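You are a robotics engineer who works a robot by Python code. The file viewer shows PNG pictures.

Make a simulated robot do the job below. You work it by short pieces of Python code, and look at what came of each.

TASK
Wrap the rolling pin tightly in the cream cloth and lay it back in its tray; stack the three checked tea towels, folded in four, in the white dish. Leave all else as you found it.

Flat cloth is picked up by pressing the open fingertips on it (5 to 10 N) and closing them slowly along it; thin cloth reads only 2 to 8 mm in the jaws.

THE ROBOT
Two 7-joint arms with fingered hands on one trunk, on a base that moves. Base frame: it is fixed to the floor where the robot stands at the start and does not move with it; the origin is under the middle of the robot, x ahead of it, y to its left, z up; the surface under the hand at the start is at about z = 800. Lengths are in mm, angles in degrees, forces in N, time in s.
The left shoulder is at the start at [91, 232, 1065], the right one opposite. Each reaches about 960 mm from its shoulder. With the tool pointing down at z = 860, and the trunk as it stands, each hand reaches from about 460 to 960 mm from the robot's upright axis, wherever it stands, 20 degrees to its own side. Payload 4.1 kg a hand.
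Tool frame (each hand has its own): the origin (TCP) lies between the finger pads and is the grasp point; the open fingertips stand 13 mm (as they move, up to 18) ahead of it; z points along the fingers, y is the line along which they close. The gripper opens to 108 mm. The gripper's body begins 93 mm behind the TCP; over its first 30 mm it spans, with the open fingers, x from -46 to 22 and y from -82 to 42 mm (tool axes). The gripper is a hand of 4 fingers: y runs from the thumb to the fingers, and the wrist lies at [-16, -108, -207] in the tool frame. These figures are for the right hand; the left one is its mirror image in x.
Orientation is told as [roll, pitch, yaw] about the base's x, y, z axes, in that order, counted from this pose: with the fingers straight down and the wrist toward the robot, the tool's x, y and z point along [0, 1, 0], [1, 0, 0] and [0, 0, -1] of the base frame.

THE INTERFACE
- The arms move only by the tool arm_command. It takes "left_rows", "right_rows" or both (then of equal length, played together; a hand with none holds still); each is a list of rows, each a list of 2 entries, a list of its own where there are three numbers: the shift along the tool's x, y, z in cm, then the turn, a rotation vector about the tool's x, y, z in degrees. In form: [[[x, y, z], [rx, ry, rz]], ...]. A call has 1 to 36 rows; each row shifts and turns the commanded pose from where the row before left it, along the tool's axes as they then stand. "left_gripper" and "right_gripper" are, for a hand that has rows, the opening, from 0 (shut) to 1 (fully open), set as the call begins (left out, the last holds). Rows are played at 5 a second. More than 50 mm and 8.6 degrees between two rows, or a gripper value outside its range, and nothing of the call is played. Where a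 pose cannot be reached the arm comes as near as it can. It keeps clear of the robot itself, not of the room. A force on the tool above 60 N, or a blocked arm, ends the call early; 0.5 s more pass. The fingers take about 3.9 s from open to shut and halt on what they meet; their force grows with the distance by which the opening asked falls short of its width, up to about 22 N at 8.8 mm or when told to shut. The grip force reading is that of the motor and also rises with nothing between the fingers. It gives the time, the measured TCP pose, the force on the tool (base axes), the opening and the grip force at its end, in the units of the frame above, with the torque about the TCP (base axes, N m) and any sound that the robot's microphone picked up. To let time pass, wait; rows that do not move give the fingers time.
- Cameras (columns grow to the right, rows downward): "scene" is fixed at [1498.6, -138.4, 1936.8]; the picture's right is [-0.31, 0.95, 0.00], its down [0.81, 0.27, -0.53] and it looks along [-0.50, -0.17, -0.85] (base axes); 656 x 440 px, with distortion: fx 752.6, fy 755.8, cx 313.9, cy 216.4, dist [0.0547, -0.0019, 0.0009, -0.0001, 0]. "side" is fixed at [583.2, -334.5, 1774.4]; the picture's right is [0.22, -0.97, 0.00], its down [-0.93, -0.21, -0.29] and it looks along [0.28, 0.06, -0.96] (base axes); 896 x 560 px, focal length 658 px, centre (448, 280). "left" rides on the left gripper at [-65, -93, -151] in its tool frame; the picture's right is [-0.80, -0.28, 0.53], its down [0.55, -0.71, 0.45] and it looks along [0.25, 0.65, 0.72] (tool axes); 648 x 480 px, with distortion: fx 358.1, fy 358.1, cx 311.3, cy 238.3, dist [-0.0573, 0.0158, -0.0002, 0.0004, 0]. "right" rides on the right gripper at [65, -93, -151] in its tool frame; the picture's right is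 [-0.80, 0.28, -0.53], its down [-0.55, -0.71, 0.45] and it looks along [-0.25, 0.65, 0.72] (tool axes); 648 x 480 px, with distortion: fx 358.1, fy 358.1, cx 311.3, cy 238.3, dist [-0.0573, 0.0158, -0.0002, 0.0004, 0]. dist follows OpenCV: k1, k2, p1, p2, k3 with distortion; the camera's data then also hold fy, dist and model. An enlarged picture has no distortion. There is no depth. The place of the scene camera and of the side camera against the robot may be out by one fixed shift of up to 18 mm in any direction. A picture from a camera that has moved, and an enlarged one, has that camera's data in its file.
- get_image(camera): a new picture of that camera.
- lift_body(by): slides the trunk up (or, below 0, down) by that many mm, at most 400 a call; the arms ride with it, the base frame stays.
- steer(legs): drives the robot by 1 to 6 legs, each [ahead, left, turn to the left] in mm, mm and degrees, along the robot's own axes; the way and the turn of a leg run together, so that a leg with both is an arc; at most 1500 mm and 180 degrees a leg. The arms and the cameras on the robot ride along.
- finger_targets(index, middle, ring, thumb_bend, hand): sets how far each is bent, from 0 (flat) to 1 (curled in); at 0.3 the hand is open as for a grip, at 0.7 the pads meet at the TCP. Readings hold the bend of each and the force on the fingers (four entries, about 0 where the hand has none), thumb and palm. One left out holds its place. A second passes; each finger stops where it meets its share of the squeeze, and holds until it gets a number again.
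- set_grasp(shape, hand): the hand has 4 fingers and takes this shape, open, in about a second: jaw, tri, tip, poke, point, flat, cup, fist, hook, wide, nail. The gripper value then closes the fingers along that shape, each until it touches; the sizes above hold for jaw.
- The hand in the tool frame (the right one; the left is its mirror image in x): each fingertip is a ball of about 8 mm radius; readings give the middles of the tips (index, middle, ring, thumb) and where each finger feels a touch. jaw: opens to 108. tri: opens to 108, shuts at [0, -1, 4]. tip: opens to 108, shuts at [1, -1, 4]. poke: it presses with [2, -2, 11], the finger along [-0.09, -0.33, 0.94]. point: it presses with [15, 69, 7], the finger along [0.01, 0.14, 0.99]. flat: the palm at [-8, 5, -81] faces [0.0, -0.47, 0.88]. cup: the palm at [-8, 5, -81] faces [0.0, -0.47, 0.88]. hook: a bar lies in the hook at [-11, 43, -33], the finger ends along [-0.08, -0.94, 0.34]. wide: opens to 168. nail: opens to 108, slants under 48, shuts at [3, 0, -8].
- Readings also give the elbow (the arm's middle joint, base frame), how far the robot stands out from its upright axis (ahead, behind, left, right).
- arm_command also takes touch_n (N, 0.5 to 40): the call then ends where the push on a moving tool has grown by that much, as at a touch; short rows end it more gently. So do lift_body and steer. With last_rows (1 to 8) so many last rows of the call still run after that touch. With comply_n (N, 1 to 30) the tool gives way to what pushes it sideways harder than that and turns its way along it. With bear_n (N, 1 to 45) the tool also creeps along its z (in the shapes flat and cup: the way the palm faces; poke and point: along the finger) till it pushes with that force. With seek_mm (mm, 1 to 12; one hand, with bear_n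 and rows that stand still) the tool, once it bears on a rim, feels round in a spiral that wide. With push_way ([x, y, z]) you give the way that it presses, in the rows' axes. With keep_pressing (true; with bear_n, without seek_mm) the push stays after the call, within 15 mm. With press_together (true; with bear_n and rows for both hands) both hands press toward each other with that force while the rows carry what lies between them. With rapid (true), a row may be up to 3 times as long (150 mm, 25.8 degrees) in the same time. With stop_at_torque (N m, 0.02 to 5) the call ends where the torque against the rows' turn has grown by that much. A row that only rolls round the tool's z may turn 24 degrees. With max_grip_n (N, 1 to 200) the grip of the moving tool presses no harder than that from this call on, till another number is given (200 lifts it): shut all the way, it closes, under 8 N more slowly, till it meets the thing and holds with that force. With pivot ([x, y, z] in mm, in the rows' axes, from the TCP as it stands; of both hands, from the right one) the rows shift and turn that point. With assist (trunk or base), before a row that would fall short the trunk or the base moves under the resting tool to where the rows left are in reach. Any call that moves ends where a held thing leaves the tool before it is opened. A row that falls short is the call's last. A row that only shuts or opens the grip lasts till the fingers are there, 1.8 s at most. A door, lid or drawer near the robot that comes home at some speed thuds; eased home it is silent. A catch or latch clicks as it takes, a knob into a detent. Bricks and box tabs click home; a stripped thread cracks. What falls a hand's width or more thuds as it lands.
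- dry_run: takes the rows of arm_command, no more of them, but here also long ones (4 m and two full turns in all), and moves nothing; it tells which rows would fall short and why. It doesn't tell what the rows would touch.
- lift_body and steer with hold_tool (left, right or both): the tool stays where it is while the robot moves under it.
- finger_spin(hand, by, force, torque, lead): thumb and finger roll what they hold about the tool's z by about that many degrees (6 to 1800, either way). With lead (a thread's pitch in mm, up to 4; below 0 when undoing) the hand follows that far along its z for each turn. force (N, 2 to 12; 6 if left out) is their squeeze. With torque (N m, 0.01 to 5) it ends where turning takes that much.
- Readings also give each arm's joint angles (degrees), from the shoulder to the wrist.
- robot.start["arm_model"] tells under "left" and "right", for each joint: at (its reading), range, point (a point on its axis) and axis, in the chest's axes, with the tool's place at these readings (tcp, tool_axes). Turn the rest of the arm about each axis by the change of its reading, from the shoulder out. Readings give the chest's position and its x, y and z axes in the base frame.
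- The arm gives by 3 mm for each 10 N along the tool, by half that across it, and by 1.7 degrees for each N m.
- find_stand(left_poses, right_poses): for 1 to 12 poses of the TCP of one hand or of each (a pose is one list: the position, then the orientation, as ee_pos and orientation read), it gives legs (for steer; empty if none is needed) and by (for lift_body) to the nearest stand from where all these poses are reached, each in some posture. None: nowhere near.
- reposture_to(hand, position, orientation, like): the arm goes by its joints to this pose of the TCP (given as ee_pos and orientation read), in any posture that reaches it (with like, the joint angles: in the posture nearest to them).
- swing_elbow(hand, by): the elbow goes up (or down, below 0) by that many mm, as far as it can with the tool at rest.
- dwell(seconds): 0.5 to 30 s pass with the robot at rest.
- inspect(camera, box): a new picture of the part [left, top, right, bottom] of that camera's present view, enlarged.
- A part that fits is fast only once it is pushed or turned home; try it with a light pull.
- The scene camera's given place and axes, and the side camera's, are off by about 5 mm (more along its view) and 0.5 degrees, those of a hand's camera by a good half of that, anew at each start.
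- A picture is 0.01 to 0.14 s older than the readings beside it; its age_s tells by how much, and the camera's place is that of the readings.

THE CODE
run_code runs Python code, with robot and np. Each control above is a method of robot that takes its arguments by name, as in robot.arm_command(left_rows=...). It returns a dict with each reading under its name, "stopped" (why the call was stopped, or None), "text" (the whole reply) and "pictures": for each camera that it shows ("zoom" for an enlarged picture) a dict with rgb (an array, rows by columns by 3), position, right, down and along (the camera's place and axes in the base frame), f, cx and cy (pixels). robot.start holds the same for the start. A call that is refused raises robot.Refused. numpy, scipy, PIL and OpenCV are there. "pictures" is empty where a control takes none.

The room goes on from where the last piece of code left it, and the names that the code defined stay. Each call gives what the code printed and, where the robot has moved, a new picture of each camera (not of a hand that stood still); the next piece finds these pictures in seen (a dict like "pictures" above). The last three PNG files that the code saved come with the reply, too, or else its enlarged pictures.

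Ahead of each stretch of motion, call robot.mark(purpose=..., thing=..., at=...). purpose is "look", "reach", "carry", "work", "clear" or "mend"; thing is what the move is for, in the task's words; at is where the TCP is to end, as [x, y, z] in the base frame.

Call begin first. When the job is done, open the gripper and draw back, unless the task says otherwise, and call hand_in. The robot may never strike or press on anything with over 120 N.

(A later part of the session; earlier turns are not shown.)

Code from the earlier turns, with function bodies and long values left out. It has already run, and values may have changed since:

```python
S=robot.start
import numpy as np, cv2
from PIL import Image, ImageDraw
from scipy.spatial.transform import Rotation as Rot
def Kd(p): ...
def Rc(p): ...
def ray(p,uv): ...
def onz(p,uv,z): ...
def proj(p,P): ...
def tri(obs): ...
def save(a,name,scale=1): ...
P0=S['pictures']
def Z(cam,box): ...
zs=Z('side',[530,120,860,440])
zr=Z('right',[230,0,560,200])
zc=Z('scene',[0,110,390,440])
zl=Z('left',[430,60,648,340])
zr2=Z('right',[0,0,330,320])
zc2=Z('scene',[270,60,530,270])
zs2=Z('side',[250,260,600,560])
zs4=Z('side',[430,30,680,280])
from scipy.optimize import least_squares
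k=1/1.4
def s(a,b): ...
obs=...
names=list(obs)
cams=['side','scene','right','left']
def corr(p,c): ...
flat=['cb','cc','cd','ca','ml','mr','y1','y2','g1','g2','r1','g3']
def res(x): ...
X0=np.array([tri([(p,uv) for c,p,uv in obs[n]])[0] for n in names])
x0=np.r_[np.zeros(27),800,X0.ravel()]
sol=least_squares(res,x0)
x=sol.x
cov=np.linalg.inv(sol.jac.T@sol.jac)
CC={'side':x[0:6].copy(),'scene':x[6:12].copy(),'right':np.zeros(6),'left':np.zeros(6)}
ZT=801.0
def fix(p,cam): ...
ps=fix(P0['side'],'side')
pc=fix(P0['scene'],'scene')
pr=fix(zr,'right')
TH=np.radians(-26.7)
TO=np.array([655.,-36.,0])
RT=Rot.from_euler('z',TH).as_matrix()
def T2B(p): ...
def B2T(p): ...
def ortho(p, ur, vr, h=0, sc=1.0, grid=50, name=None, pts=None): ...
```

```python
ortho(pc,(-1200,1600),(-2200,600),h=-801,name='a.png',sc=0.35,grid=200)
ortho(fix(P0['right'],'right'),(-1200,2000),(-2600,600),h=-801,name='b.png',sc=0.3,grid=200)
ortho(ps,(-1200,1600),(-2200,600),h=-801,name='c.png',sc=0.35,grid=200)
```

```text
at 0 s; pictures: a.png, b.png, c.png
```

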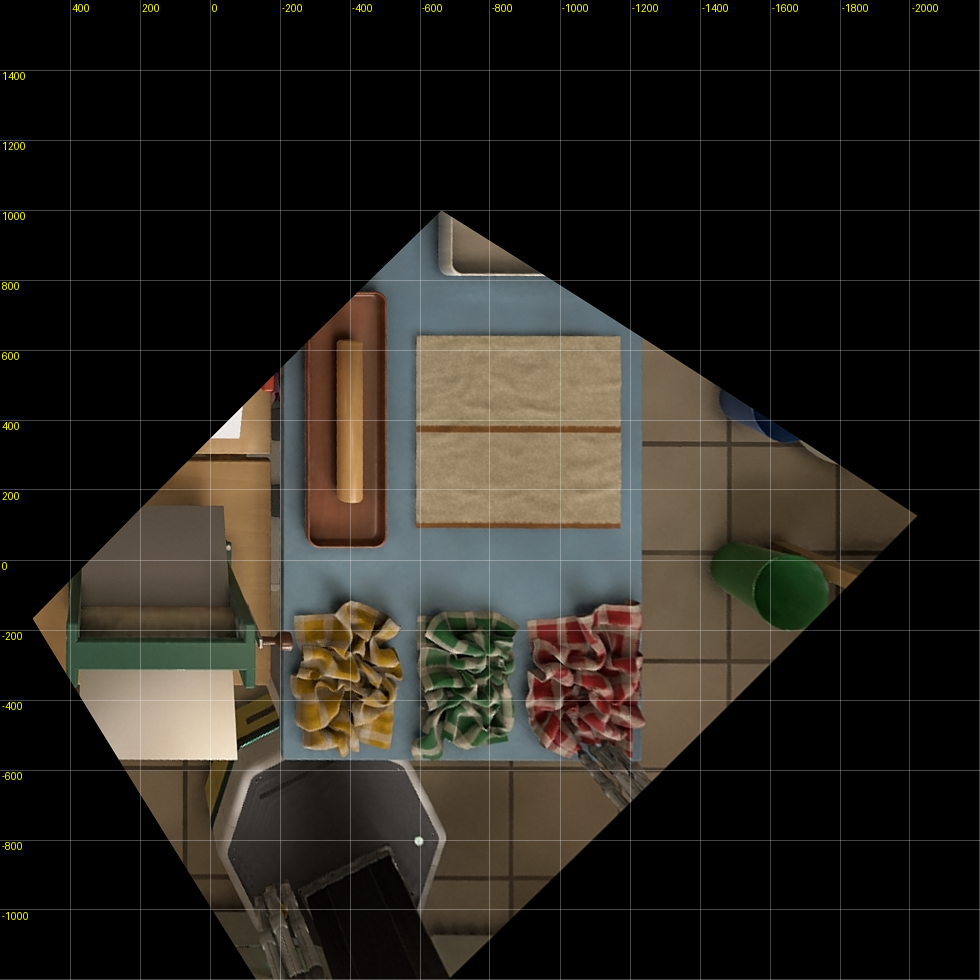

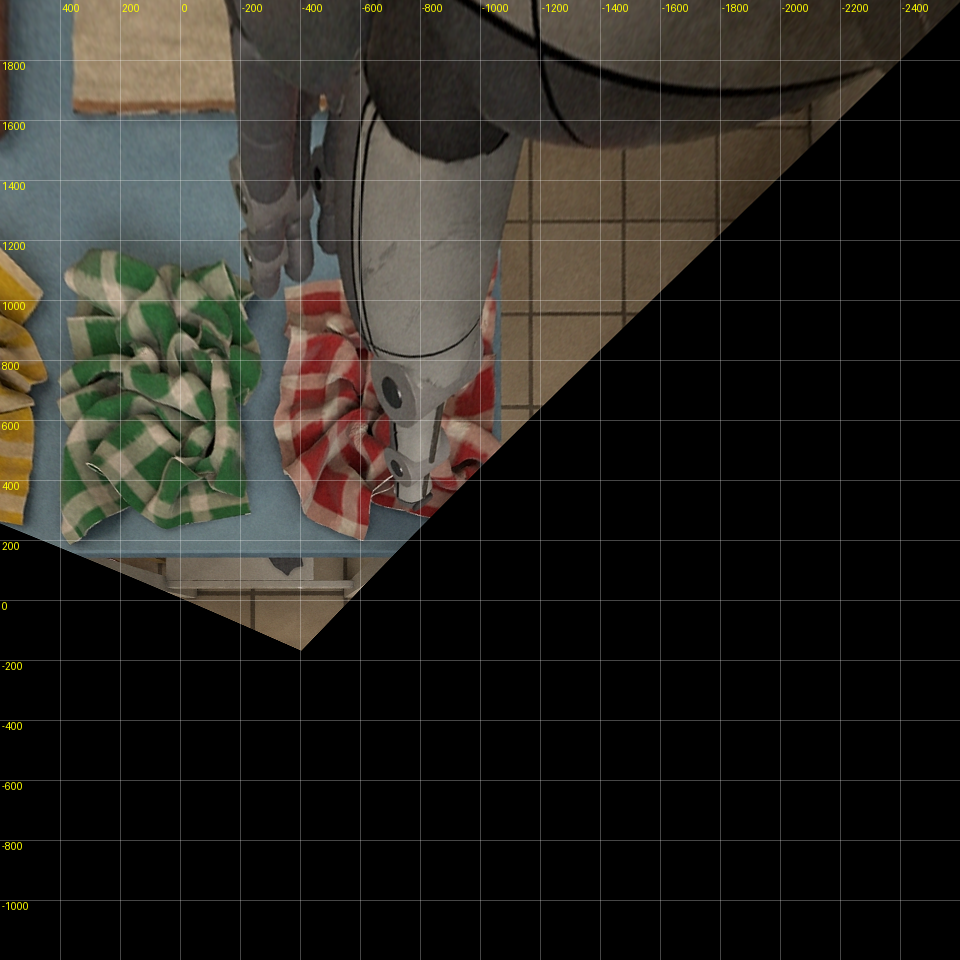

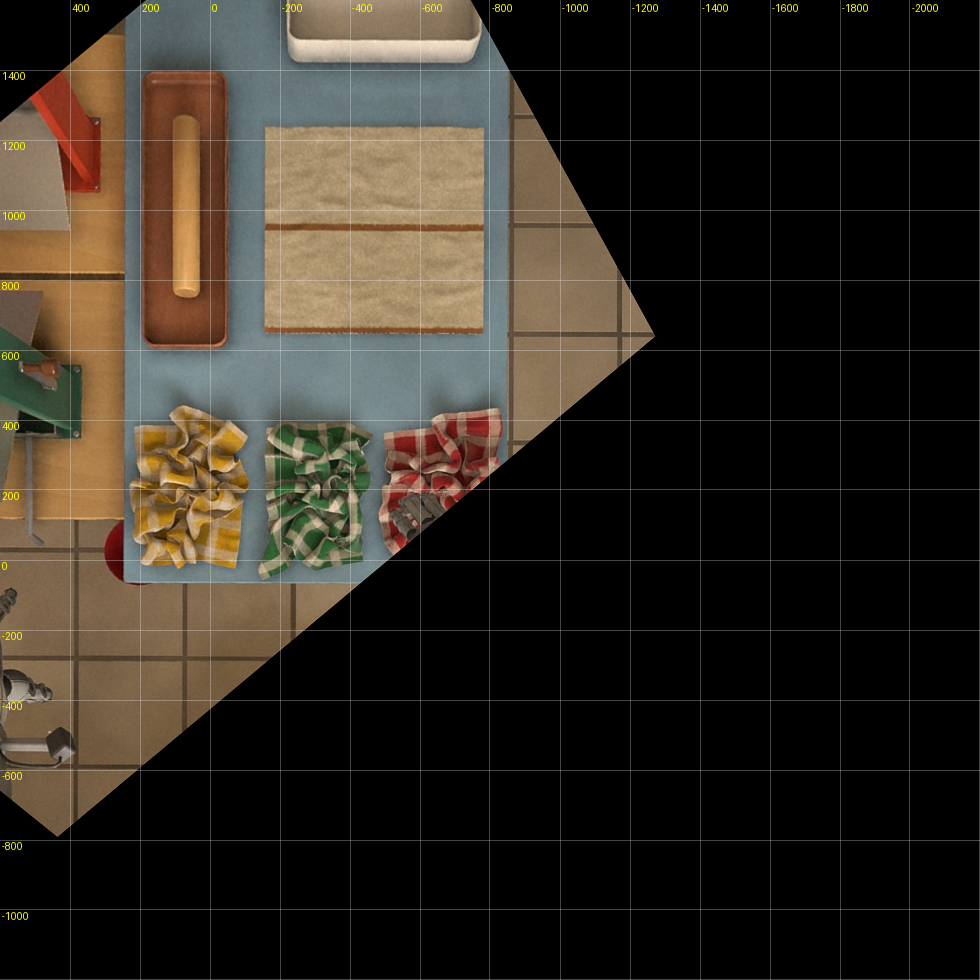

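```python
z1=Z('scene',[0,0,240,160]); save(z1['rgb'],'a.png',1.4)
z2=Z('scene',[416,0,656,260]); save(z2['rgb'],'b.png',1.4)
z3=Z('right',[400,0,648,250]); save(z3['rgb'],'c.png',1.4)
```

```text
at 0 s; pictures: a.png, b.png, c.png
```

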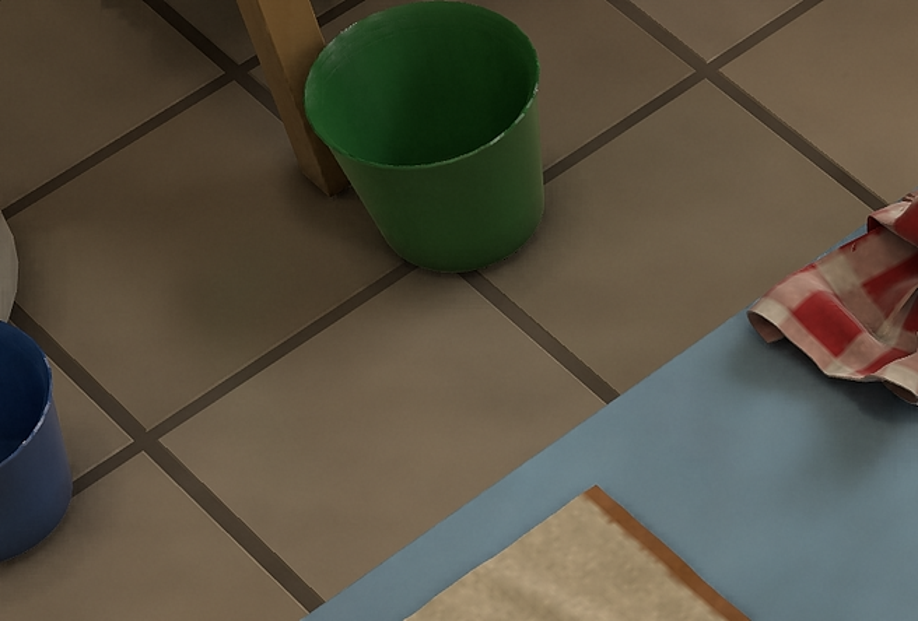

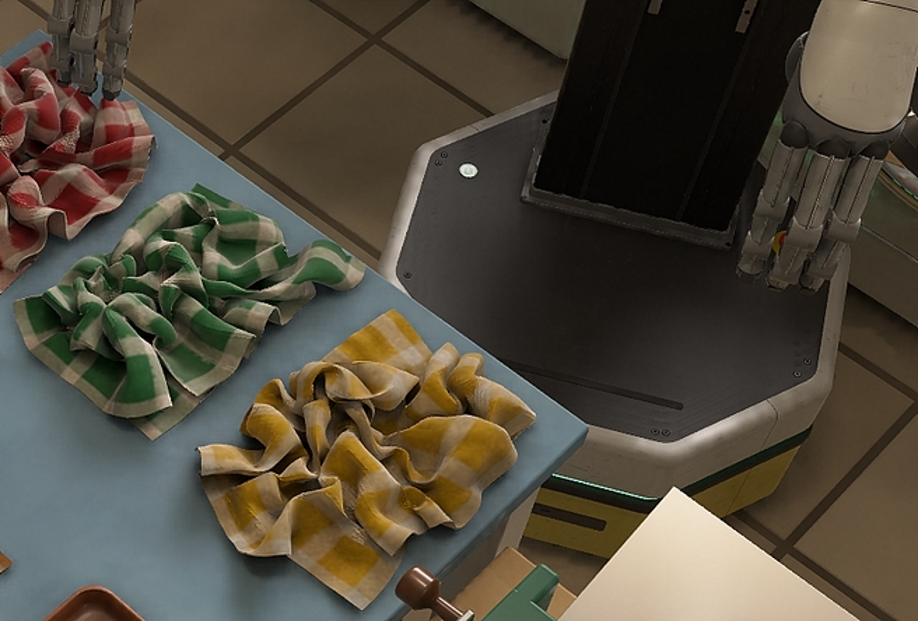

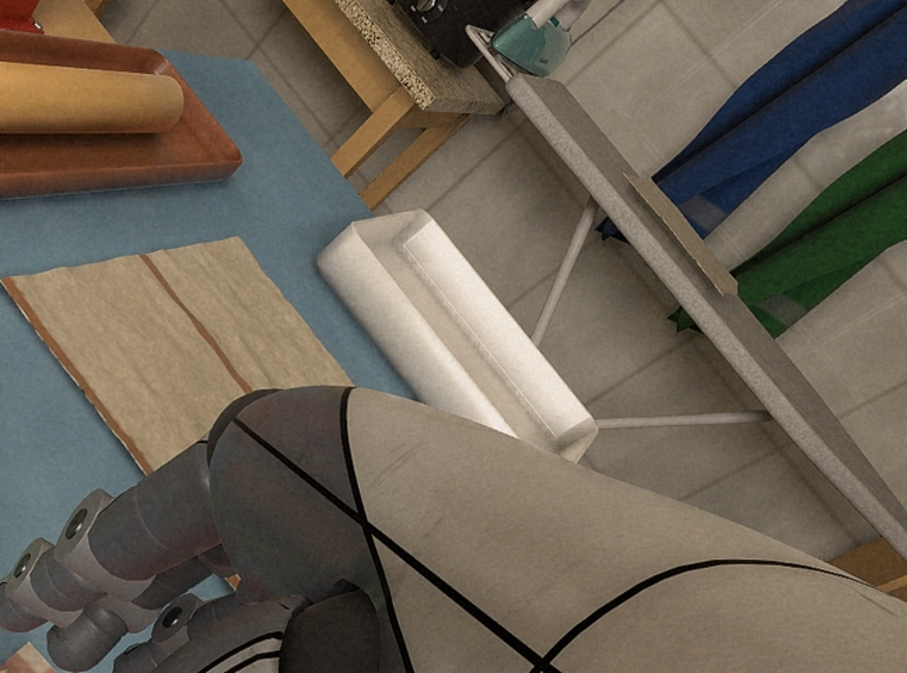

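```python
AM=S['arm_model']
def fk(side,q,full=False):
    m=AM[side]; R=np.eye(3); t=np.zeros(3); pts=[]; axs=[]
    for i in range(7):
        a=np.array(m['axis'][i]);a=a/np.linalg.norm(a);p=np.array(m['point'][i])
        pts.append(R@p+t); axs.append(R@a)
        Ri=Rot.from_rotvec(a*np.radians(q[i]-m['at'][i])).as_matrix()
        t=R@(p-Ri@p)+t; R=R@Ri
    P=R@np.array(m['tcp'])+t; Rt=R@np.array(m['tool_axes']).T
    return (P,Rt,np.array(pts),np.array(axs)) if full else (P,Rt)
R0=np.array([[0,1,0],[1,0,0],[0,0,-1.]]).T
def Rori(o): return Rot.from_euler('xyz',o,degrees=True).as_matrix()@R0
def oriR(R): return Rot.from_matrix(R@R0.T).as_euler('xyz',degrees=True)
def ik(side,P,R,q0,w=0.02):
    rg=np.array(AM[side]['range'])
    def f(q):
        p,r=fk(side,q)
        return np.r_[p-P,200*Rot.from_matrix(r@R.T).as_rotvec(),w*(q-q0)]
    s_=least_squares(f,np.clip(q0,rg[:,0]+3.1,rg[:,1]-3.1),bounds=(rg[:,0]+3,rg[:,1]-3))
    return s_.x,np.linalg.norm(s_.fun[:6])
for sd in('left','right'):
    print(fk(sd,AM[sd]['at'],True)[2])
# base outline
pz=fix(z2,'scene')
for h in (250,300):
    print(h,[onz(pz,s(*uv),h).round(0)[:2].tolist() for uv in [(380,270),(415,148),(655,497),(812,425),(850,245)]])
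# heights of press etc
print('press top',B2T(tri([(ps,(343,115)),(pc,(499,236))])[0]),tri([(ps,(343,115)),(pc,(499,236))])[1])
print('knob',B2T(tri([(ps,(356,179)),(pc,(448,246))])[0]))
```

```text
[[ 66.2 167.3   0.3]
 [ 87.5 233.2  25.2]
 [185.8 280.3  61.3]
 [425.8 361.8 154. ]
 [485.4 277.1 191.6]
 [506.6  45.3 213.7]
 [540.   45.3 170. ]]
[[  66.2 -164.1    0.8]
 [  70.6 -237.5    1.3]
 [  83.4 -347.5  -29.1]
 [ 141.3 -604.9  -86. ]
 [ 223.4 -559.3  -28.4]
 [ 384.8 -464.6  111.7]
 [ 418.2 -464.7   68. ]]
250 [[95.0, -263.0], [-107.0, -267.0], [312.0, 98.0], [163.0, 248.0], [-114.0, 260.0]]
300 [[137.0, -259.0], [-59.0, -263.0], [348.0, 91.0], [203.0, 237.0], [-66.0, 249.0]]
press top [300.2  88.5 269.2] [22.8, 22.8]
knob [287.8  42.1 168.6]
at 0 s; pictures: none, as the robot has not moved
```

```python
def RTt(yaw=0,pitch=0,roll=0):
    # tool orientation in the table frame; yaw 0: fingers side toward +v ; pitch>0: tips lean toward fingers side; roll>0: tips lean to the left
    return Rot.from_euler('z',90+yaw,degrees=True).as_matrix()@Rot.from_euler('y',-pitch,degrees=True).as_matrix()@Rot.from_euler('x',roll,degrees=True).as_matrix()@R0
def chestpose(stand,cz,P,R):
    Rs=Rot.from_euler('z',stand[2],degrees=True).as_matrix()
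    p=Rs.T@(np.array(P,float)-[stand[0],stand[1],0]); p[2]+=ZT-cz; p[0]-=7
    return p,Rs.T@R
qR=np.array([40,40,20,100,70,-70,60.]); qL=np.array([40,40,-20,100,-70,70,-60.])
print(fk('right',qR)[0],fk('left',qL)[0])
tests=[('right',(575,-104,26),(0,0)),('right',(575,-104,26),(0,15)),('right',(548,-460,26),(0,0)),('right',(683,-545,12),(0,0)),('left',(413,-545,12),(0,0)),('right',(683,-420,30),(0,0)),
('right',(648,-545,-25),(10,28)),('right',(648,-200,-25),(10,28)),('right',(930,-400,30),(0,0)),('left',(20,-170,12),(0,0)),('right',(240,-170,12),(0,0))]
for stand in [(550,-1030,90)]:
  for cz in (1040,1150,1250,1350):
    print(stand,cz)
    for sd,P,o in tests:
        p,R=chestpose(stand,cz,P,RTt(*o)); q,e=ik(sd,p,R,qR if sd=='right' else qL)
        print('  ',sd,P,o,q.round(0),round(e,1),fk(sd,q,True)[2][3].round(0)+[0,0,cz])
```

```text
[ 725.  -373.    47.5] [542.4  36.8 -43.8]
(550, -1030, 90) 1040
   right (575, -104, 26) (0, 0) [ 92.   7. -97.  21.  88. -47.  41.] 14.0 [ 459. -134. 1044.]
   right (575, -104, 26) (0, 15) [ 74.   7. -42.  39.  18. -55.  47.] 0.0 [ 453. -176.  952.]
   right (548, -460, 26) (0, 0) [  59.   26.  -57.  124.   32. -112.   83.] 0.0 [ 421. -319.  885.]
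   right (683, -545, 12) (0, 0) [  45.   42.  -48.  141.   37. -112.   79.] 31.5 [ 349. -439.  860.]
   left (413, -545, 12) (0, 0) [  63.   56.  -52.  133. -129.   97.  -99.] 0.0 [373. 485. 995.]
   right (683, -420, 30) (0, 0) [  46.   35.  -39.  125.   30. -108.   63.] 0.0 [ 365. -399.  846.]
   right (648, -545, -25) (10, 28) [ -7. -13. -31. 141. -24. -75.   1.] 3.7 [  54. -135.  671.]
   right (648, -200, -25) (10, 28) [ 42.  18. -32.  84.   2. -53.  40.] 0.0 [ 360. -304.  791.]
   right (930, -400, 30) (0, 0) [ 28.  56. -14. 119.  46. -89.  39.] 0.0 [ 249. -534.  872.]
   left (20, -170, 12) (0, 0) [  76.   61.  -84.   42.  -90.   38. -169.] 55.4 [ 375.  490. 1062.]
   right (240, -170, 12) (0, 0) [  99.  -16. -118.   21.   89.  -39.   76.] 82.5 [ 390.    5. 1028.]
(550, -1030, 90) 1150
   right (575, -104, 26) (0, 0) [  85.    4. -108.   21.   89.  -36.   49.] 23.7 [ 452. -136. 1095.]
   right (575, -104, 26) (0, 15) [ 72.   2. -55.  21.  22. -38.  54.] 0.1 [ 438. -140. 1040.]
   right (548, -460, 26) (0, 0) [  40.   17.  -55.  115.   10. -105.   70.] 0.0 [ 343. -296.  882.]
   right (683, -545, 12) (0, 0) [  22.   32.  -49.  137.    6. -105.   63.] 0.0 [ 236. -409.  849.]
   left (413, -545, 12) (0, 0) [  52.   53.  -61.  130. -145.   90.  -99.] 0.0 [ 351.  487. 1039.]
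   right (683, -420, 30) (0, 0) [ 34.  31. -42. 119.  17. -96.  58.] 0.0 [ 309. -391.  888.]
   right (648, -545, -25) (10, 28) [ -5.  20. -46. 128. -32. -60.  46.] 0.0 [  56. -351.  784.]
   right (648, -200, -25) (10, 28) [ 36.  11. -28.  71.  -7. -39.  38.] 0.0 [ 324. -266.  861.]
   right (930, -400, 30) (0, 0) [ 20.  50. -18. 114.  35. -78.  36.] 0.0 [ 214. -514.  926.]
   left (20, -170, 12) (0, 0) [  68.   55.  -86.   37.  -90.   28. -169.] 58.2 [ 385.  474. 1116.]
   right (240, -170, 12) (0, 0) [  91.  -19. -133.   21.   89.  -31.   87.] 96.6 [ 384.   -3. 1083.]
(550, -1030, 90) 1250
   right (575, -104, 26) (0, 0) [  78.    2. -125.   21.   89.  -24.   62.] 44.3 [ 439. -141. 1142.]
   right (575, -104, 26) (0, 15) [  75.    0. -144.   18.   71.  -16.   95.] 20.0 [ 430. -145. 1116.]
   right (548, -460, 26) (0, 0) [ 30.  15. -57. 105.  -0. -91.  66.] 0.0 [ 287. -290.  936.]
   right (683, -545, 12) (0, 0) [ 11.  28. -49. 125.  -4. -89.  58.] 0.0 [ 163. -393.  913.]
   left (413, -545, 12) (0, 0) [  44.   49.  -67.  123. -158.   82.  -99.] 0.0 [ 327.  480. 1084.]
   right (683, -420, 30) (0, 0) [ 25.  26. -44. 109.   7. -84.  54.] 0.0 [ 259. -373.  944.]
   right (648, -545, -25) (10, 28) [-17.   7. -35. 112. -35. -36.  36.] 0.0 [ -20. -265.  877.]
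   right (648, -200, -25) (10, 28) [ 34.  -2. -12.  52. -17. -21.  27.] 0.0 [ 306. -197.  947.]
   right (930, -400, 30) (0, 0) [ 15.  43. -21. 105.  28. -68.  32.] 0.0 [ 191. -486.  984.]
   left (20, -170, 12) (0, 0) [  62.   48.  -88.   29.  -90.   20. -169.] 68.5 [ 391.  447. 1158.]
   right (240, -170, 12) (0, 0) [  82.  -20. -144.   20.   82.  -24.  100.] 120.7 [ 376.  -16. 1135.]
(550, -1030, 90) 1350
   right (575, -104, 26) (0, 0) [  71.   -0. -144.   20.   81.  -14.   86.] 77.5 [ 419. -150. 1190.]
   right (575, -104, 26) (0, 15) [  66.    0. -144.   15.   46.  -14.  117.] 62.9 [ 407. -161. 1165.]
   right (548, -460, 26) (0, 0) [ 23.  11. -56.  91.  -8. -76.  65.] 0.0 [ 241. -273. 1008.]
   right (683, -545, 12) (0, 0) [  4.  23. -48. 110. -12. -72.  55.] 0.0 [ 114. -366.  992.]
   left (413, -545, 12) (0, 0) [  76.   33. -120.  109. -161.   65.  -51.] 0.2 [ 448.  341. 1287.]
   right (683, -420, 30) (0, 0) [ 19.  21. -43.  95.  -0. -69.  52.] 0.0 [ 220. -345. 1014.]
   right (648, -545, -25) (10, 28) [-22. -12. -18.  98. -15. -16.  -1.] 0.0 [ -35. -145.  991.]
   right (648, -200, -25) (10, 28) [ 48.  -8.  22.  21.  14.   0. -32.] 0.1 [ 362. -151. 1108.]
   right (930, -400, 30) (0, 0) [ 12.  36. -23.  91.  22. -55.  29.] 0.0 [ 179. -451. 1051.]
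   left (20, -170, 12) (0, 0) [  56.   40.  -89.   19.  -90.   11. -169.] 90.2 [ 387.  412. 1200.]
   right (240, -170, 12) (0, 0) [  73.  -19. -144.   19.   67.  -22.  110.] 156.4 [ 365.  -34. 1190.]
at 0 s; pictures: none, as the robot has not moved
```

```python
for uv in [(465,2),(565,62),(850,285),(915,335)]:
    print(B2T(onz(pz,s(*uv),0)))
pz1=fix(z1,'scene')
for uv in [(460,272),(543,225),(335,195),(72,500),(15,555)]:
    print('bk',B2T(onz(pz1,s(*uv),0)))
def standT(r):
    x_,y_,h_=r['robot x, y, heading']; p=B2T([x_,y_,0]); return np.array([p[0],p[1],h_-np.degrees(TH)])
def leg(a,b):
    d=np.array(b[:2])-np.array(a[:2]); th=np.radians(b[2]-a[2]); m=np.radians((a[2]+b[2])/2)
    kk=1 if abs(th)<1e-4 else (th/2)/np.sin(th/2)
    return [round(float(kk*(d[0]*np.cos(m)+d[1]*np.sin(m))),1),round(float(kk*(-d[0]*np.sin(m)+d[1]*np.cos(m))),1),round(float(b[2]-a[2]),1)]
st=standT(S); print(st)
print(leg(st,(-520,-600,50)),leg((-520,-600,50),(-300,-1015,90)))
```

```text
[-1062.8  -810.4  -801. ]
[-1067.6  -626.2  -801. ]
[-1001.7   -97.4  -801. ]
[-989.4   10.3 -801. ]
bk [   26.5 -1442.4  -801. ]
bk [  -60.2 -1434.4  -801. ]
bk [   49.3 -1597.5  -801. ]
bk [  412.7 -1470.3  -801. ]
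bk [  478.6 -1454.9  -801. ]
[-603.1 -265.7   26.8]
[-143.5, -315.7, 23.2] [-321.2, -355.9, 40.0]
at 0 s; pictures: none, as the robot has not moved
```

```python
robot.mark(purpose='reach',thing='rolling pin',at=T2B((1000,-510,300)).round(0).tolist())
r=robot.lift_body(by=160); print(r['stopped'])
r=robot.steer(legs=[leg(standT(r),(-520,-600,50))]); print(r['text']); print(standT(r))
```

```text
None
t: 5.2
left_ee_pos: [488.8, -69.3, 1202.8]
left_orientation: [0.2, 0.0, 22.9]
left_ft_force: [-0.1, 0.3, -0.6]
left_ft_torque: [0.01, 0.18, 0.01]
left_width: 107.5
left_grasp_force: 0.0
left_shape: jaw
left_bend: [0.3, 0.3, 0.3, 0.3]
left_finger forces: [0.1, 0.1, 0.0, 0.0, 0.1, 0.0]
left_fingertips: [[-9.8, 60.9, 3.9], [9.5, 61.5, 3.6], [27.8, 62.2, 0.1], [7.1, -61.5, 2.5]]
left_joint angles: [101.6, 46.1, -63.6, 91.9, -105.7, 91.2, -113.5]
left_elbow: [180.0, 164.0, 1353.0]
right_ee_pos: [561.3, -556.6, 1099.2]
right_orientation: [0.2, 0.1, 22.9]
right_ft_force: [0.3, 0.3, 0.0]
right_ft_torque: [-0.02, 0.26, 0.07]
right_width: 108.0
right_grasp_force: 0.0
right_shape: jaw
right_bend: [0.3, 0.3, 0.3, 0.3]
right_finger forces: [0.1, 0.0, 0.0, 0.1, 0.0, 0.1]
right_fingertips: [[8.4, 61.0, 4.3], [-9.6, 62.9, 3.8], [-28.3, 61.8, 0.3], [-7.4, -61.6, 2.4]]
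right_joint angles: [11.4, 73.7, 16.4, 133.6, 70.8, -93.5, 40.0]
right_elbow: [293.0, -837.0, 1112.0]
trunk travel left (down, up): [-707.0, 233.0]
robot x, y, heading: [-77.9, -333.5, 23.1]
stands out: [700.0, 290.0, 430.0, 690.0]
chest position: [-71.4, -335.2, 1200.5]
chest axes: [[0.9212, 0.3891, -0.0033], [-0.3891, 0.9212, 0.0022], [0.0039, -0.0008, 1.0]]
[-521.1 -595.1   49.8]
at 5 s; pictures: scene, right, left, side
```

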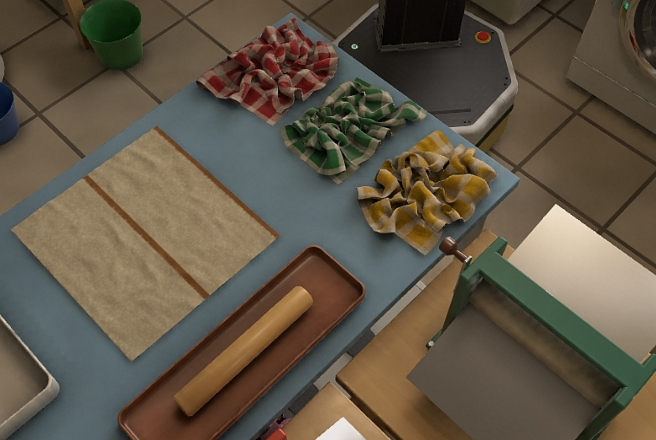

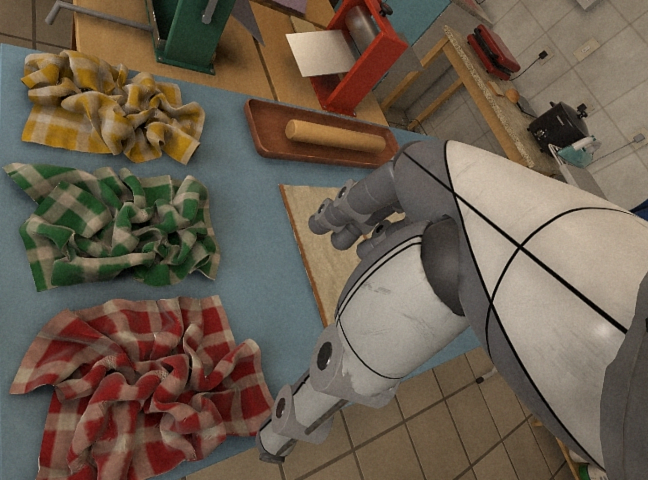

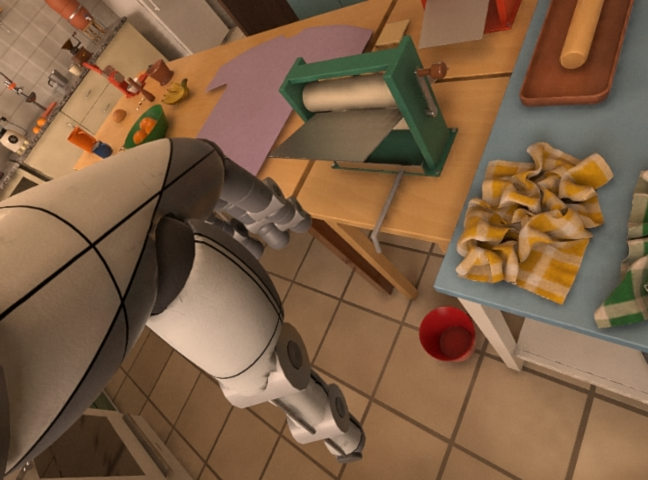

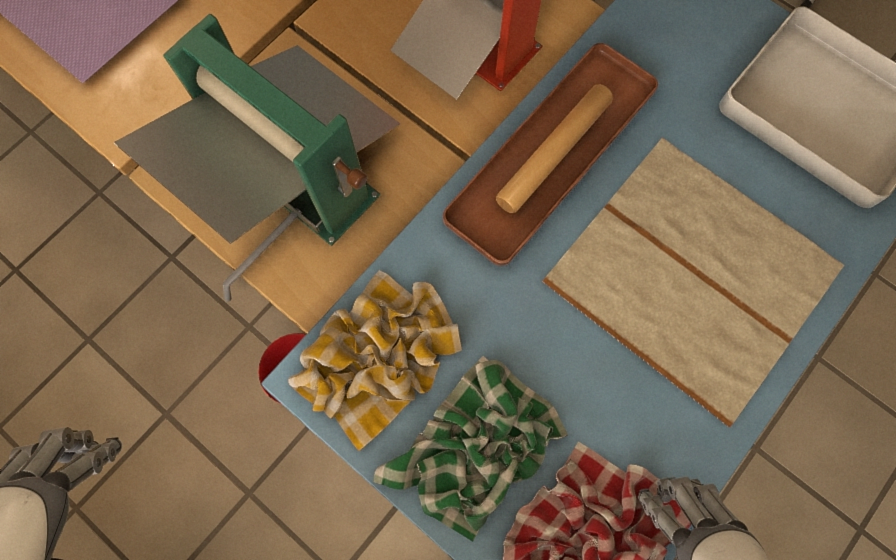

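```python
PA=dict(seen)
ortho(seen['right'],(-200,2400),(-2400,-200),h=-801,name='a.png',sc=0.35,grid=200)
zz=Z('right',[330,300,648,480]); save(zz['rgb'],'b.png',1.3)
zz=Z('right',[0,280,290,480]); save(zz['rgb'],'c.png',1.6); zred=zz
```

```text
at 5 s; pictures: a.png, b.png, c.png
```

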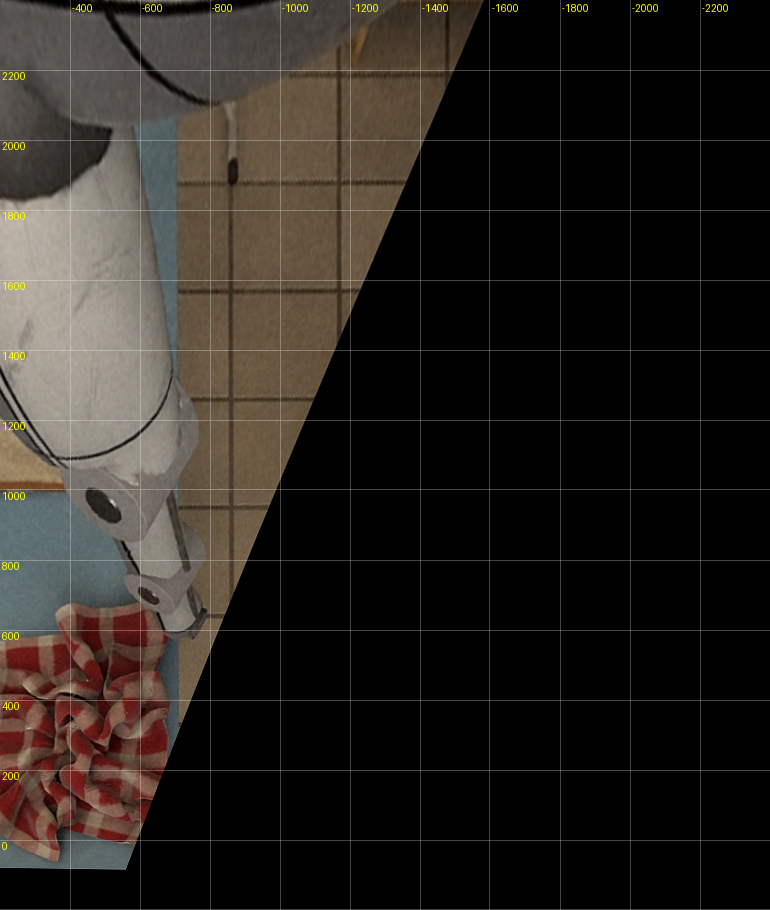

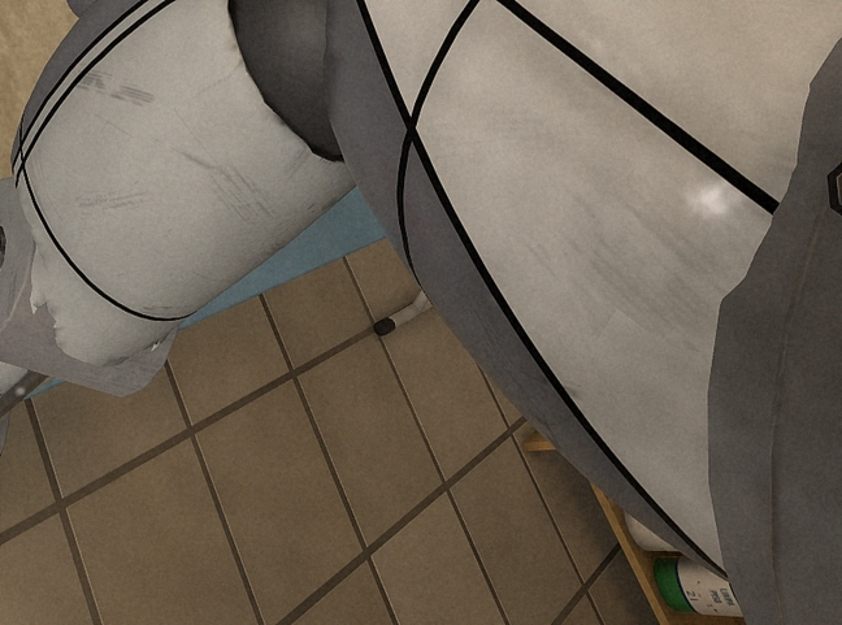

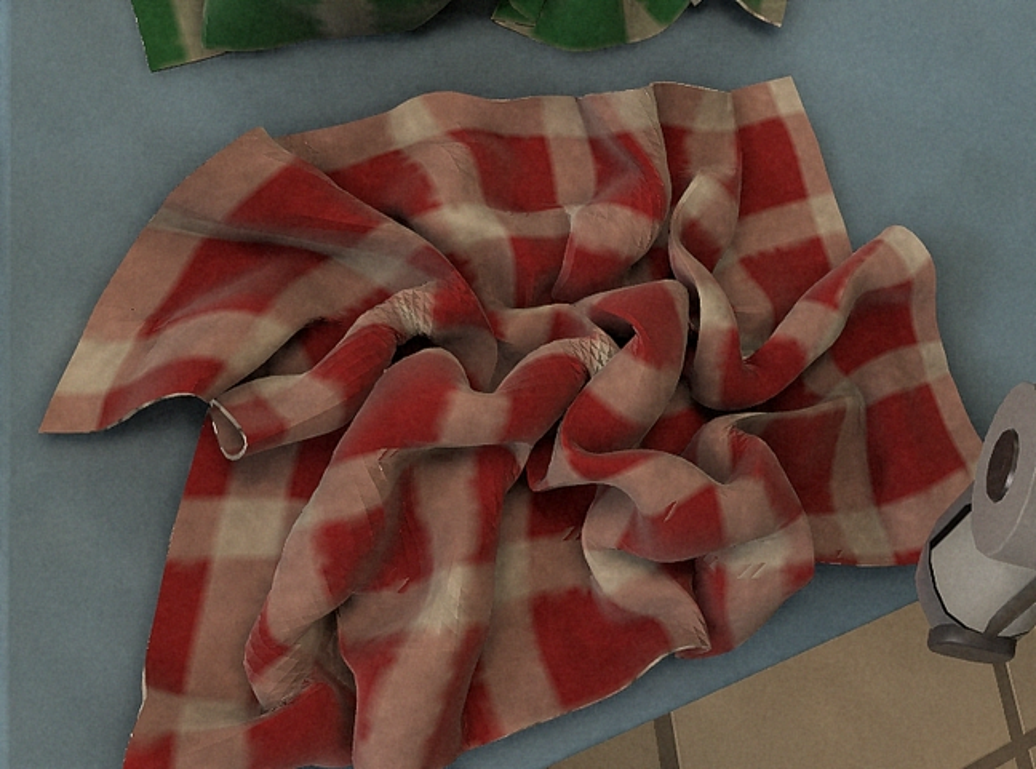

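```python
st=standT(r)
r=robot.steer(legs=[leg(st,(-300,-1010,90)),leg((-300,-1010,90),(550,-1025,90))]); print(r['text']); print(standT(r))
```

```text
t: 12.9
left_ee_pos: [932.9, -652.8, 1202.7]
left_orientation: [0.2, 0.1, 62.1]
left_ft_force: [0.3, 0.1, 0.9]
left_ft_torque: [-0.18, 0.22, 0.02]
left_width: 107.5
left_grasp_force: 0.0
left_shape: jaw
left_bend: [0.3, 0.3, 0.3, 0.3]
left_finger forces: [0.1, 0.0, 0.0, 0.0, 0.0, 0.0]
left_fingertips: [[-9.8, 60.9, 3.9], [9.5, 61.5, 3.6], [27.8, 62.2, 0.1], [7.1, -61.5, 2.5]]
left_joint angles: [101.6, 46.0, -63.6, 91.9, -105.7, 91.2, -113.5]
left_elbow: [546.0, -667.0, 1353.0]
right_ee_pos: [1296.8, -984.6, 1099.4]
right_orientation: [0.2, 0.2, 62.1]
right_ft_force: [-0.1, 0.1, -0.4]
right_ft_torque: [-0.12, 0.09, 0.06]
right_width: 108.0
right_grasp_force: 0.0
right_shape: jaw
right_bend: [0.3, 0.3, 0.3, 0.3]
right_finger forces: [0.1, 0.0, 0.0, 0.0, 0.1, 0.0]
right_fingertips: [[8.4, 61.0, 4.3], [-9.6, 62.9, 3.8], [-28.3, 61.8, 0.3], [-7.4, -61.6, 2.4]]
right_joint angles: [11.4, 73.7, 16.4, 133.6, 70.8, -93.5, 40.0]
right_elbow: [1266.0, -1372.0, 1112.0]
trunk travel left (down, up): [-707.0, 233.0]
robot x, y, heading: [665.8, -1219.3, 62.2]
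stands out: [710.0, 290.0, 430.0, 690.0]
chest position: [666.6, -1212.9, 1200.5]
chest axes: [[0.4679, 0.8838, -0.0036], [-0.8838, 0.4679, 0.0018], [0.0033, 0.0023, 1.0]]
[  541.3 -1052.3    88.9]
at 13 s; pictures: scene, right, left, side
```

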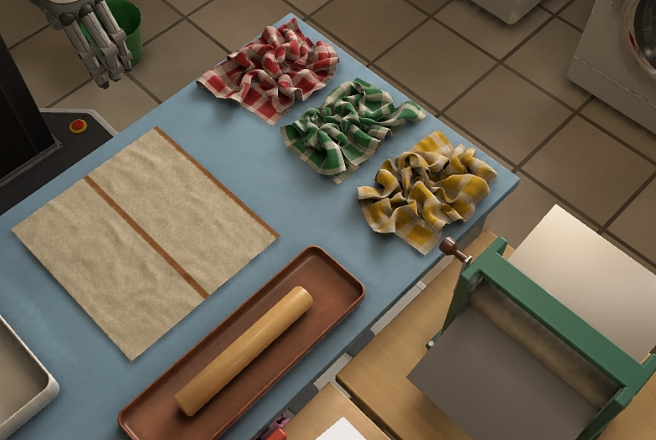

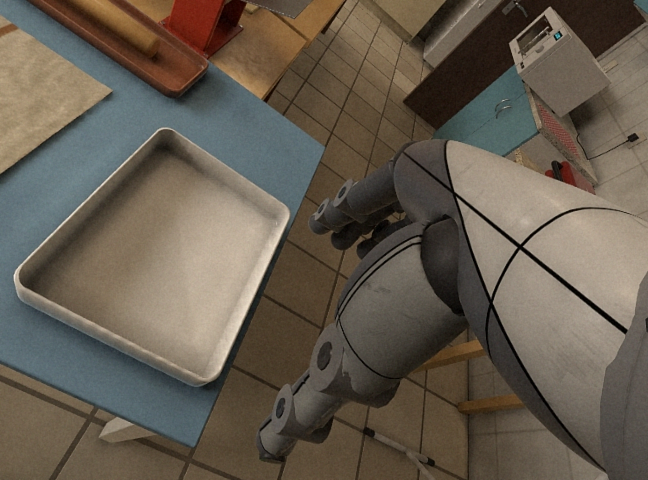

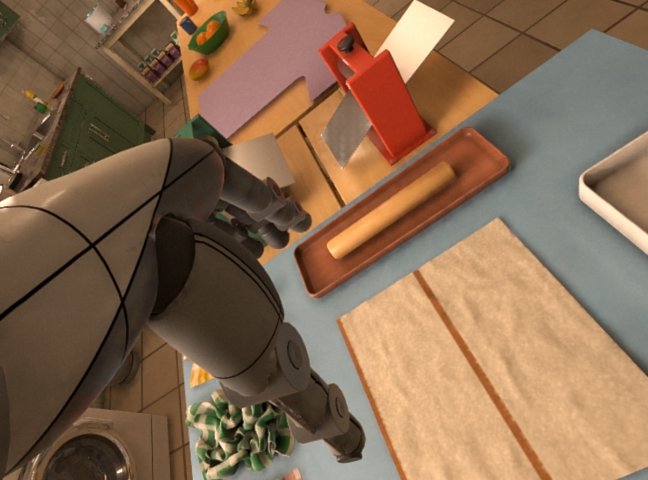

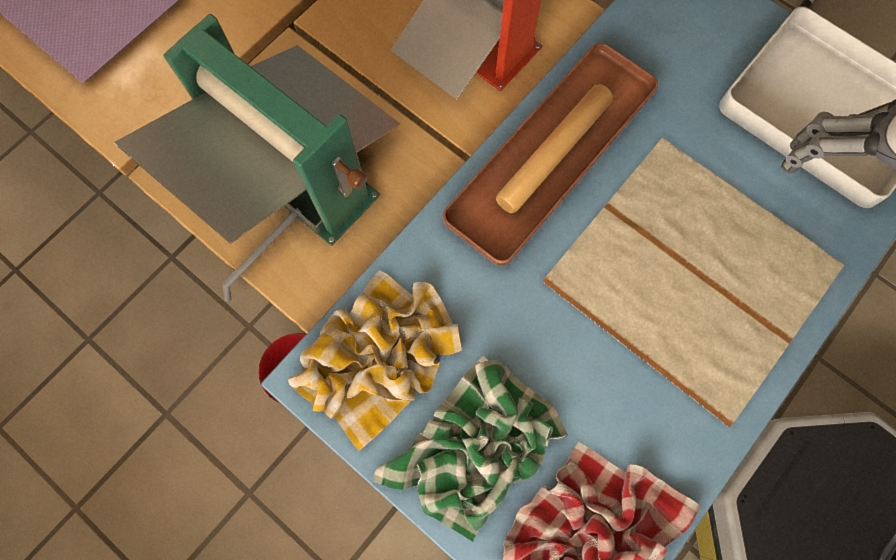

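```python
PB=dict(seen)
zl=Z('left',[280,110,648,400]); save(zl['rgb'],'a.png',1.5)
ortho(seen['left'],(300,1100),(-650,50),h=2,name='b.png',sc=1.1)
ortho(seen['right'],(500,1100),(-650,50),h=0,name='c.png',sc=1.1)
```

```text
at 13 s; pictures: a.png, b.png, c.png
```

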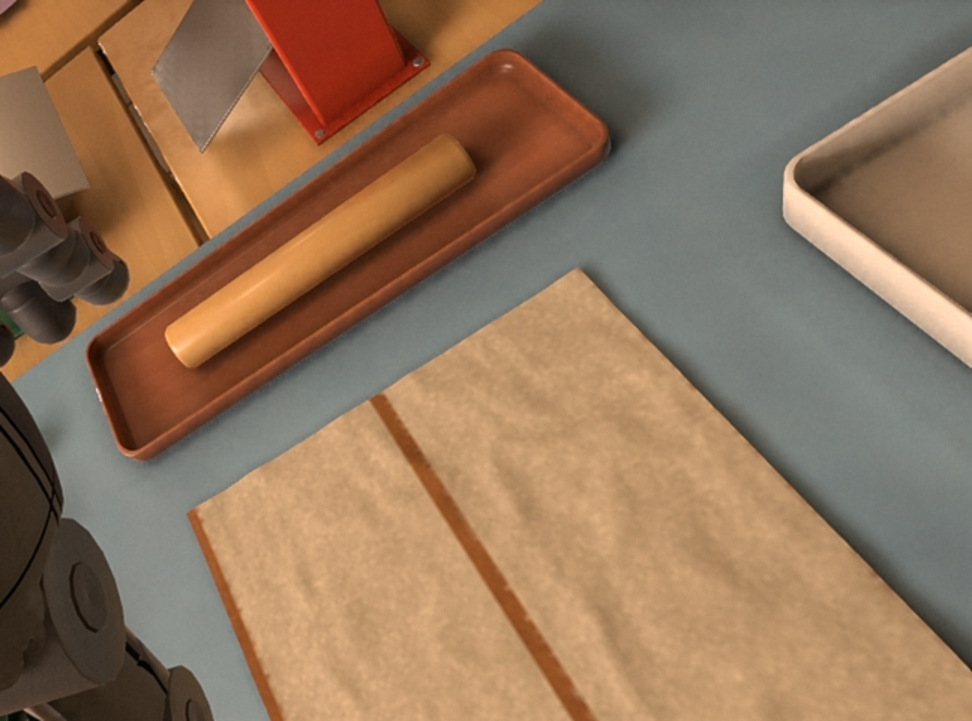

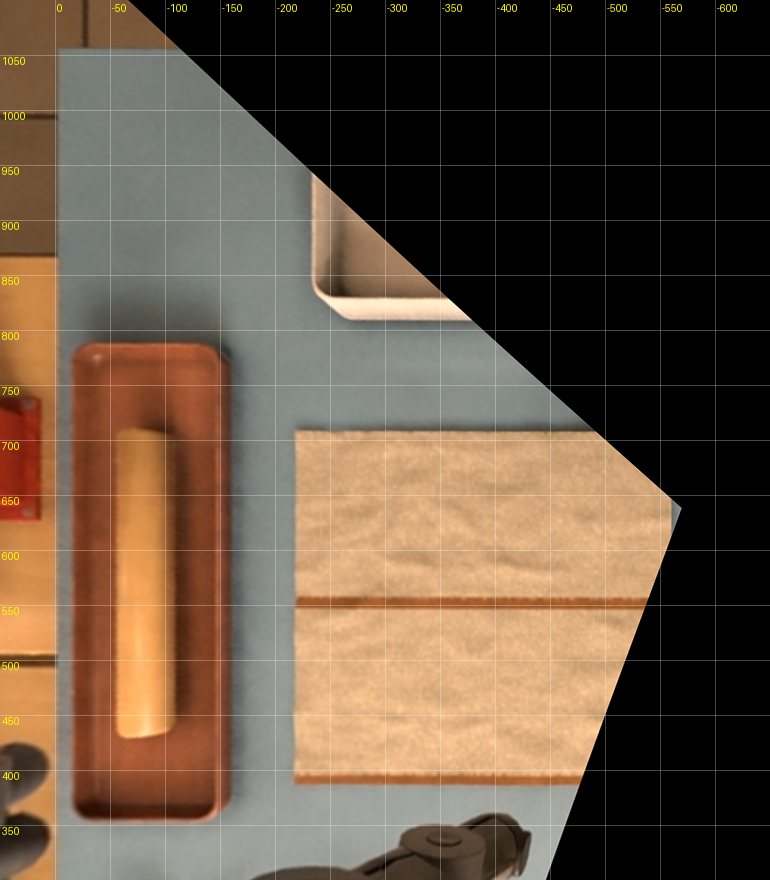

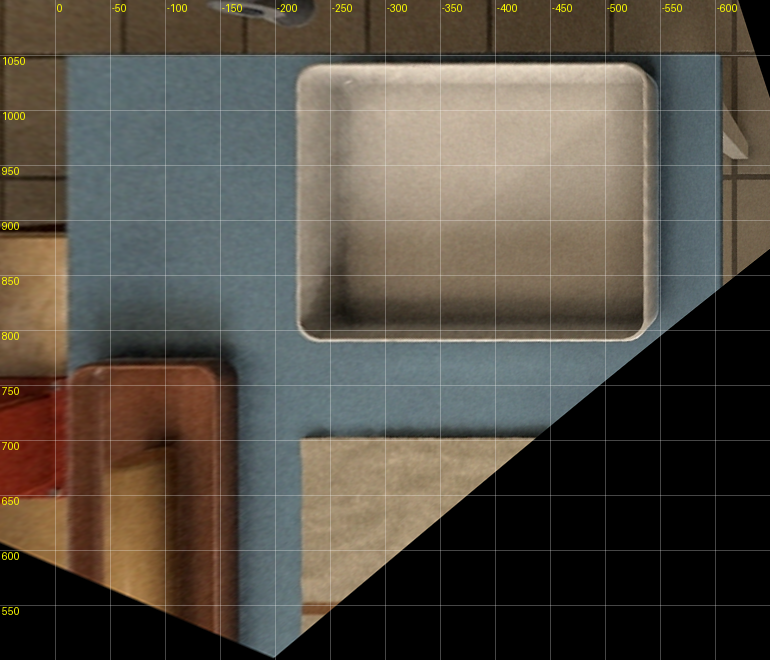

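```python
def hcat(ims,name):
    W=sum(i.width for i in ims)+6*len(ims);H=max(i.height for i in ims)
    M=Image.new('RGB',(W,H)); x_=0
    for i in ims: M.paste(i,(x_,0)); x_+=i.width+6
    M.save(name)
def ZF(cam,box): return fix(Z(cam,box),cam)
a=ZF('side',[430,30,680,280]); b=ZF('scene',[110,230,380,440]); c=zl
hcat([ortho(p,(340,800),(-190,-10),h=23,sc=2,grid=20) for p in (a,b,c)],'a.png')
```

```text
at 13 s; pictures: a.png
```

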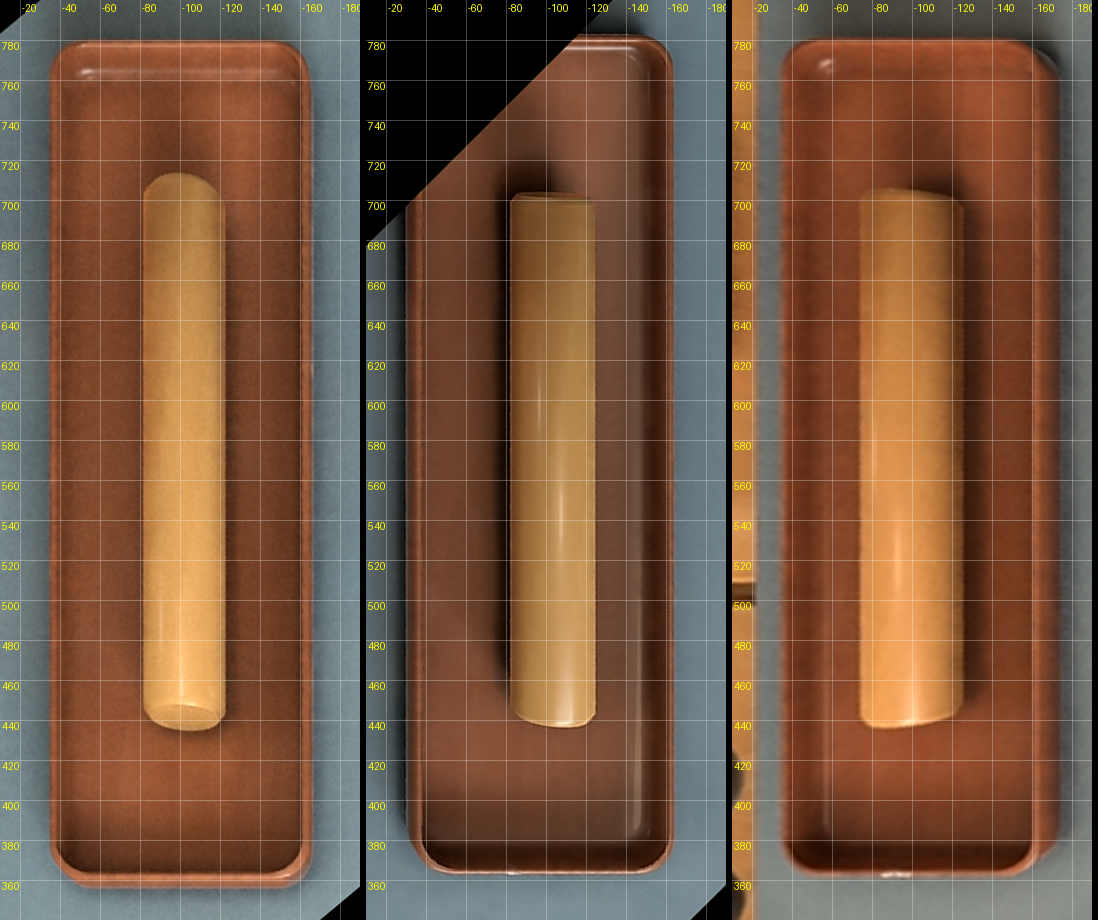

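```python
from scipy.interpolate import CubicSpline, PchipInterpolator
from scipy.spatial.transform import RotationSpline, Slerp
LAST={'r':r}
def curT(sd,r=None):
    r=r or LAST['r']
    return B2T(r[sd+'_ee_pos']), RT.T@Rori(r[sd+'_orientation'])
def ypr(R):
    M=R@R0.T; a=Rot.from_matrix(M).as_euler('xyz',degrees=True); return np.array([(a[2]-90+180)%360-180,-a[1],a[0]])
def W(p,yaw=0,pitch=0,roll=0): return (np.array(p,float),RTt(yaw,pitch,roll))
def rows_from(poses):
    out=[]
    for (p0,A),(p1,B) in zip(poses[:-1],poses[1:]):
        out.append([(A.T@(p1-p0)/10).round(4).tolist(),np.degrees(Rot.from_matrix(A.T@B).as_rotvec()).round(4).tolist()])
    return out
def status(r=None):
    r=r or LAST['r']
    print('t',r['t'],'stopped',r['stopped'],'stand',standT(r),'cz',r['chest position'][2])
    for sd in('left','right'):
        if sd+'_ee_pos' not in r: continue
        p,R=curT(sd,r)
        print(sd,p,ypr(R),'F',RT.T@np.array(r[sd+'_ft_force']),'w',r[sd+'_width'],'g',r[sd+'_grasp_force'],'ff',r[sd+'_finger forces'],'q',np.round(r[sd+'_joint angles']))
        print('    tips',r[sd+'_fingertips'],'bend',r[sd+'_bend'])
def dry(left=None,right=None,shift=(0,0,0)):
    kw={}
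    for sd,w in(('left',left),('right',right)):
        if w is not None: kw[sd+'_rows']=rows_from([curT(sd)]+[(p-np.array(shift),R) for p,R in w])
    d=robot.dry_run(**kw); print(d['text']); return d
sh=(0,55,0)
dry(right=[W((572,-101,120),0,10),W((572,-101,28),0,10),W((548,-460,26),0,0),W((683,-545,12)),W((683,-420,40)),W((648,-545,-25),10,28),W((648,-200,-25),10,28)],shift=sh)
dry(left=[W((330,-520,120)),W((413,-545,12)),W((413,-420,40)),W((448,-545,-25),-10,28),W((448,-200,-25),-10,28)],shift=sh)
```

```text
every row is in reach
right fingertips at the last pose, as now bent (base frame): [[1126.0, -499.0, 802.0], [1144.0, -504.0, 803.0], [1161.0, -511.0, 806.0], [1110.0, -608.0, 747.0]]
left hand would fall short: row 5 (row 5: joint 3, 5 at its end (1 is at the shoulder); short by 309.0 mm and 1.0 degrees; another posture of the arm reaches the last pose; with assist the robot looks for a place from which the rows are in reach)
left fingertips at the last pose, as now bent (base frame): [[980.0, -426.0, 802.0], [965.0, -414.0, 803.0], [950.0, -405.0, 806.0], [902.0, -504.0, 746.0]]
at 13 s; pictures: scene, side
```

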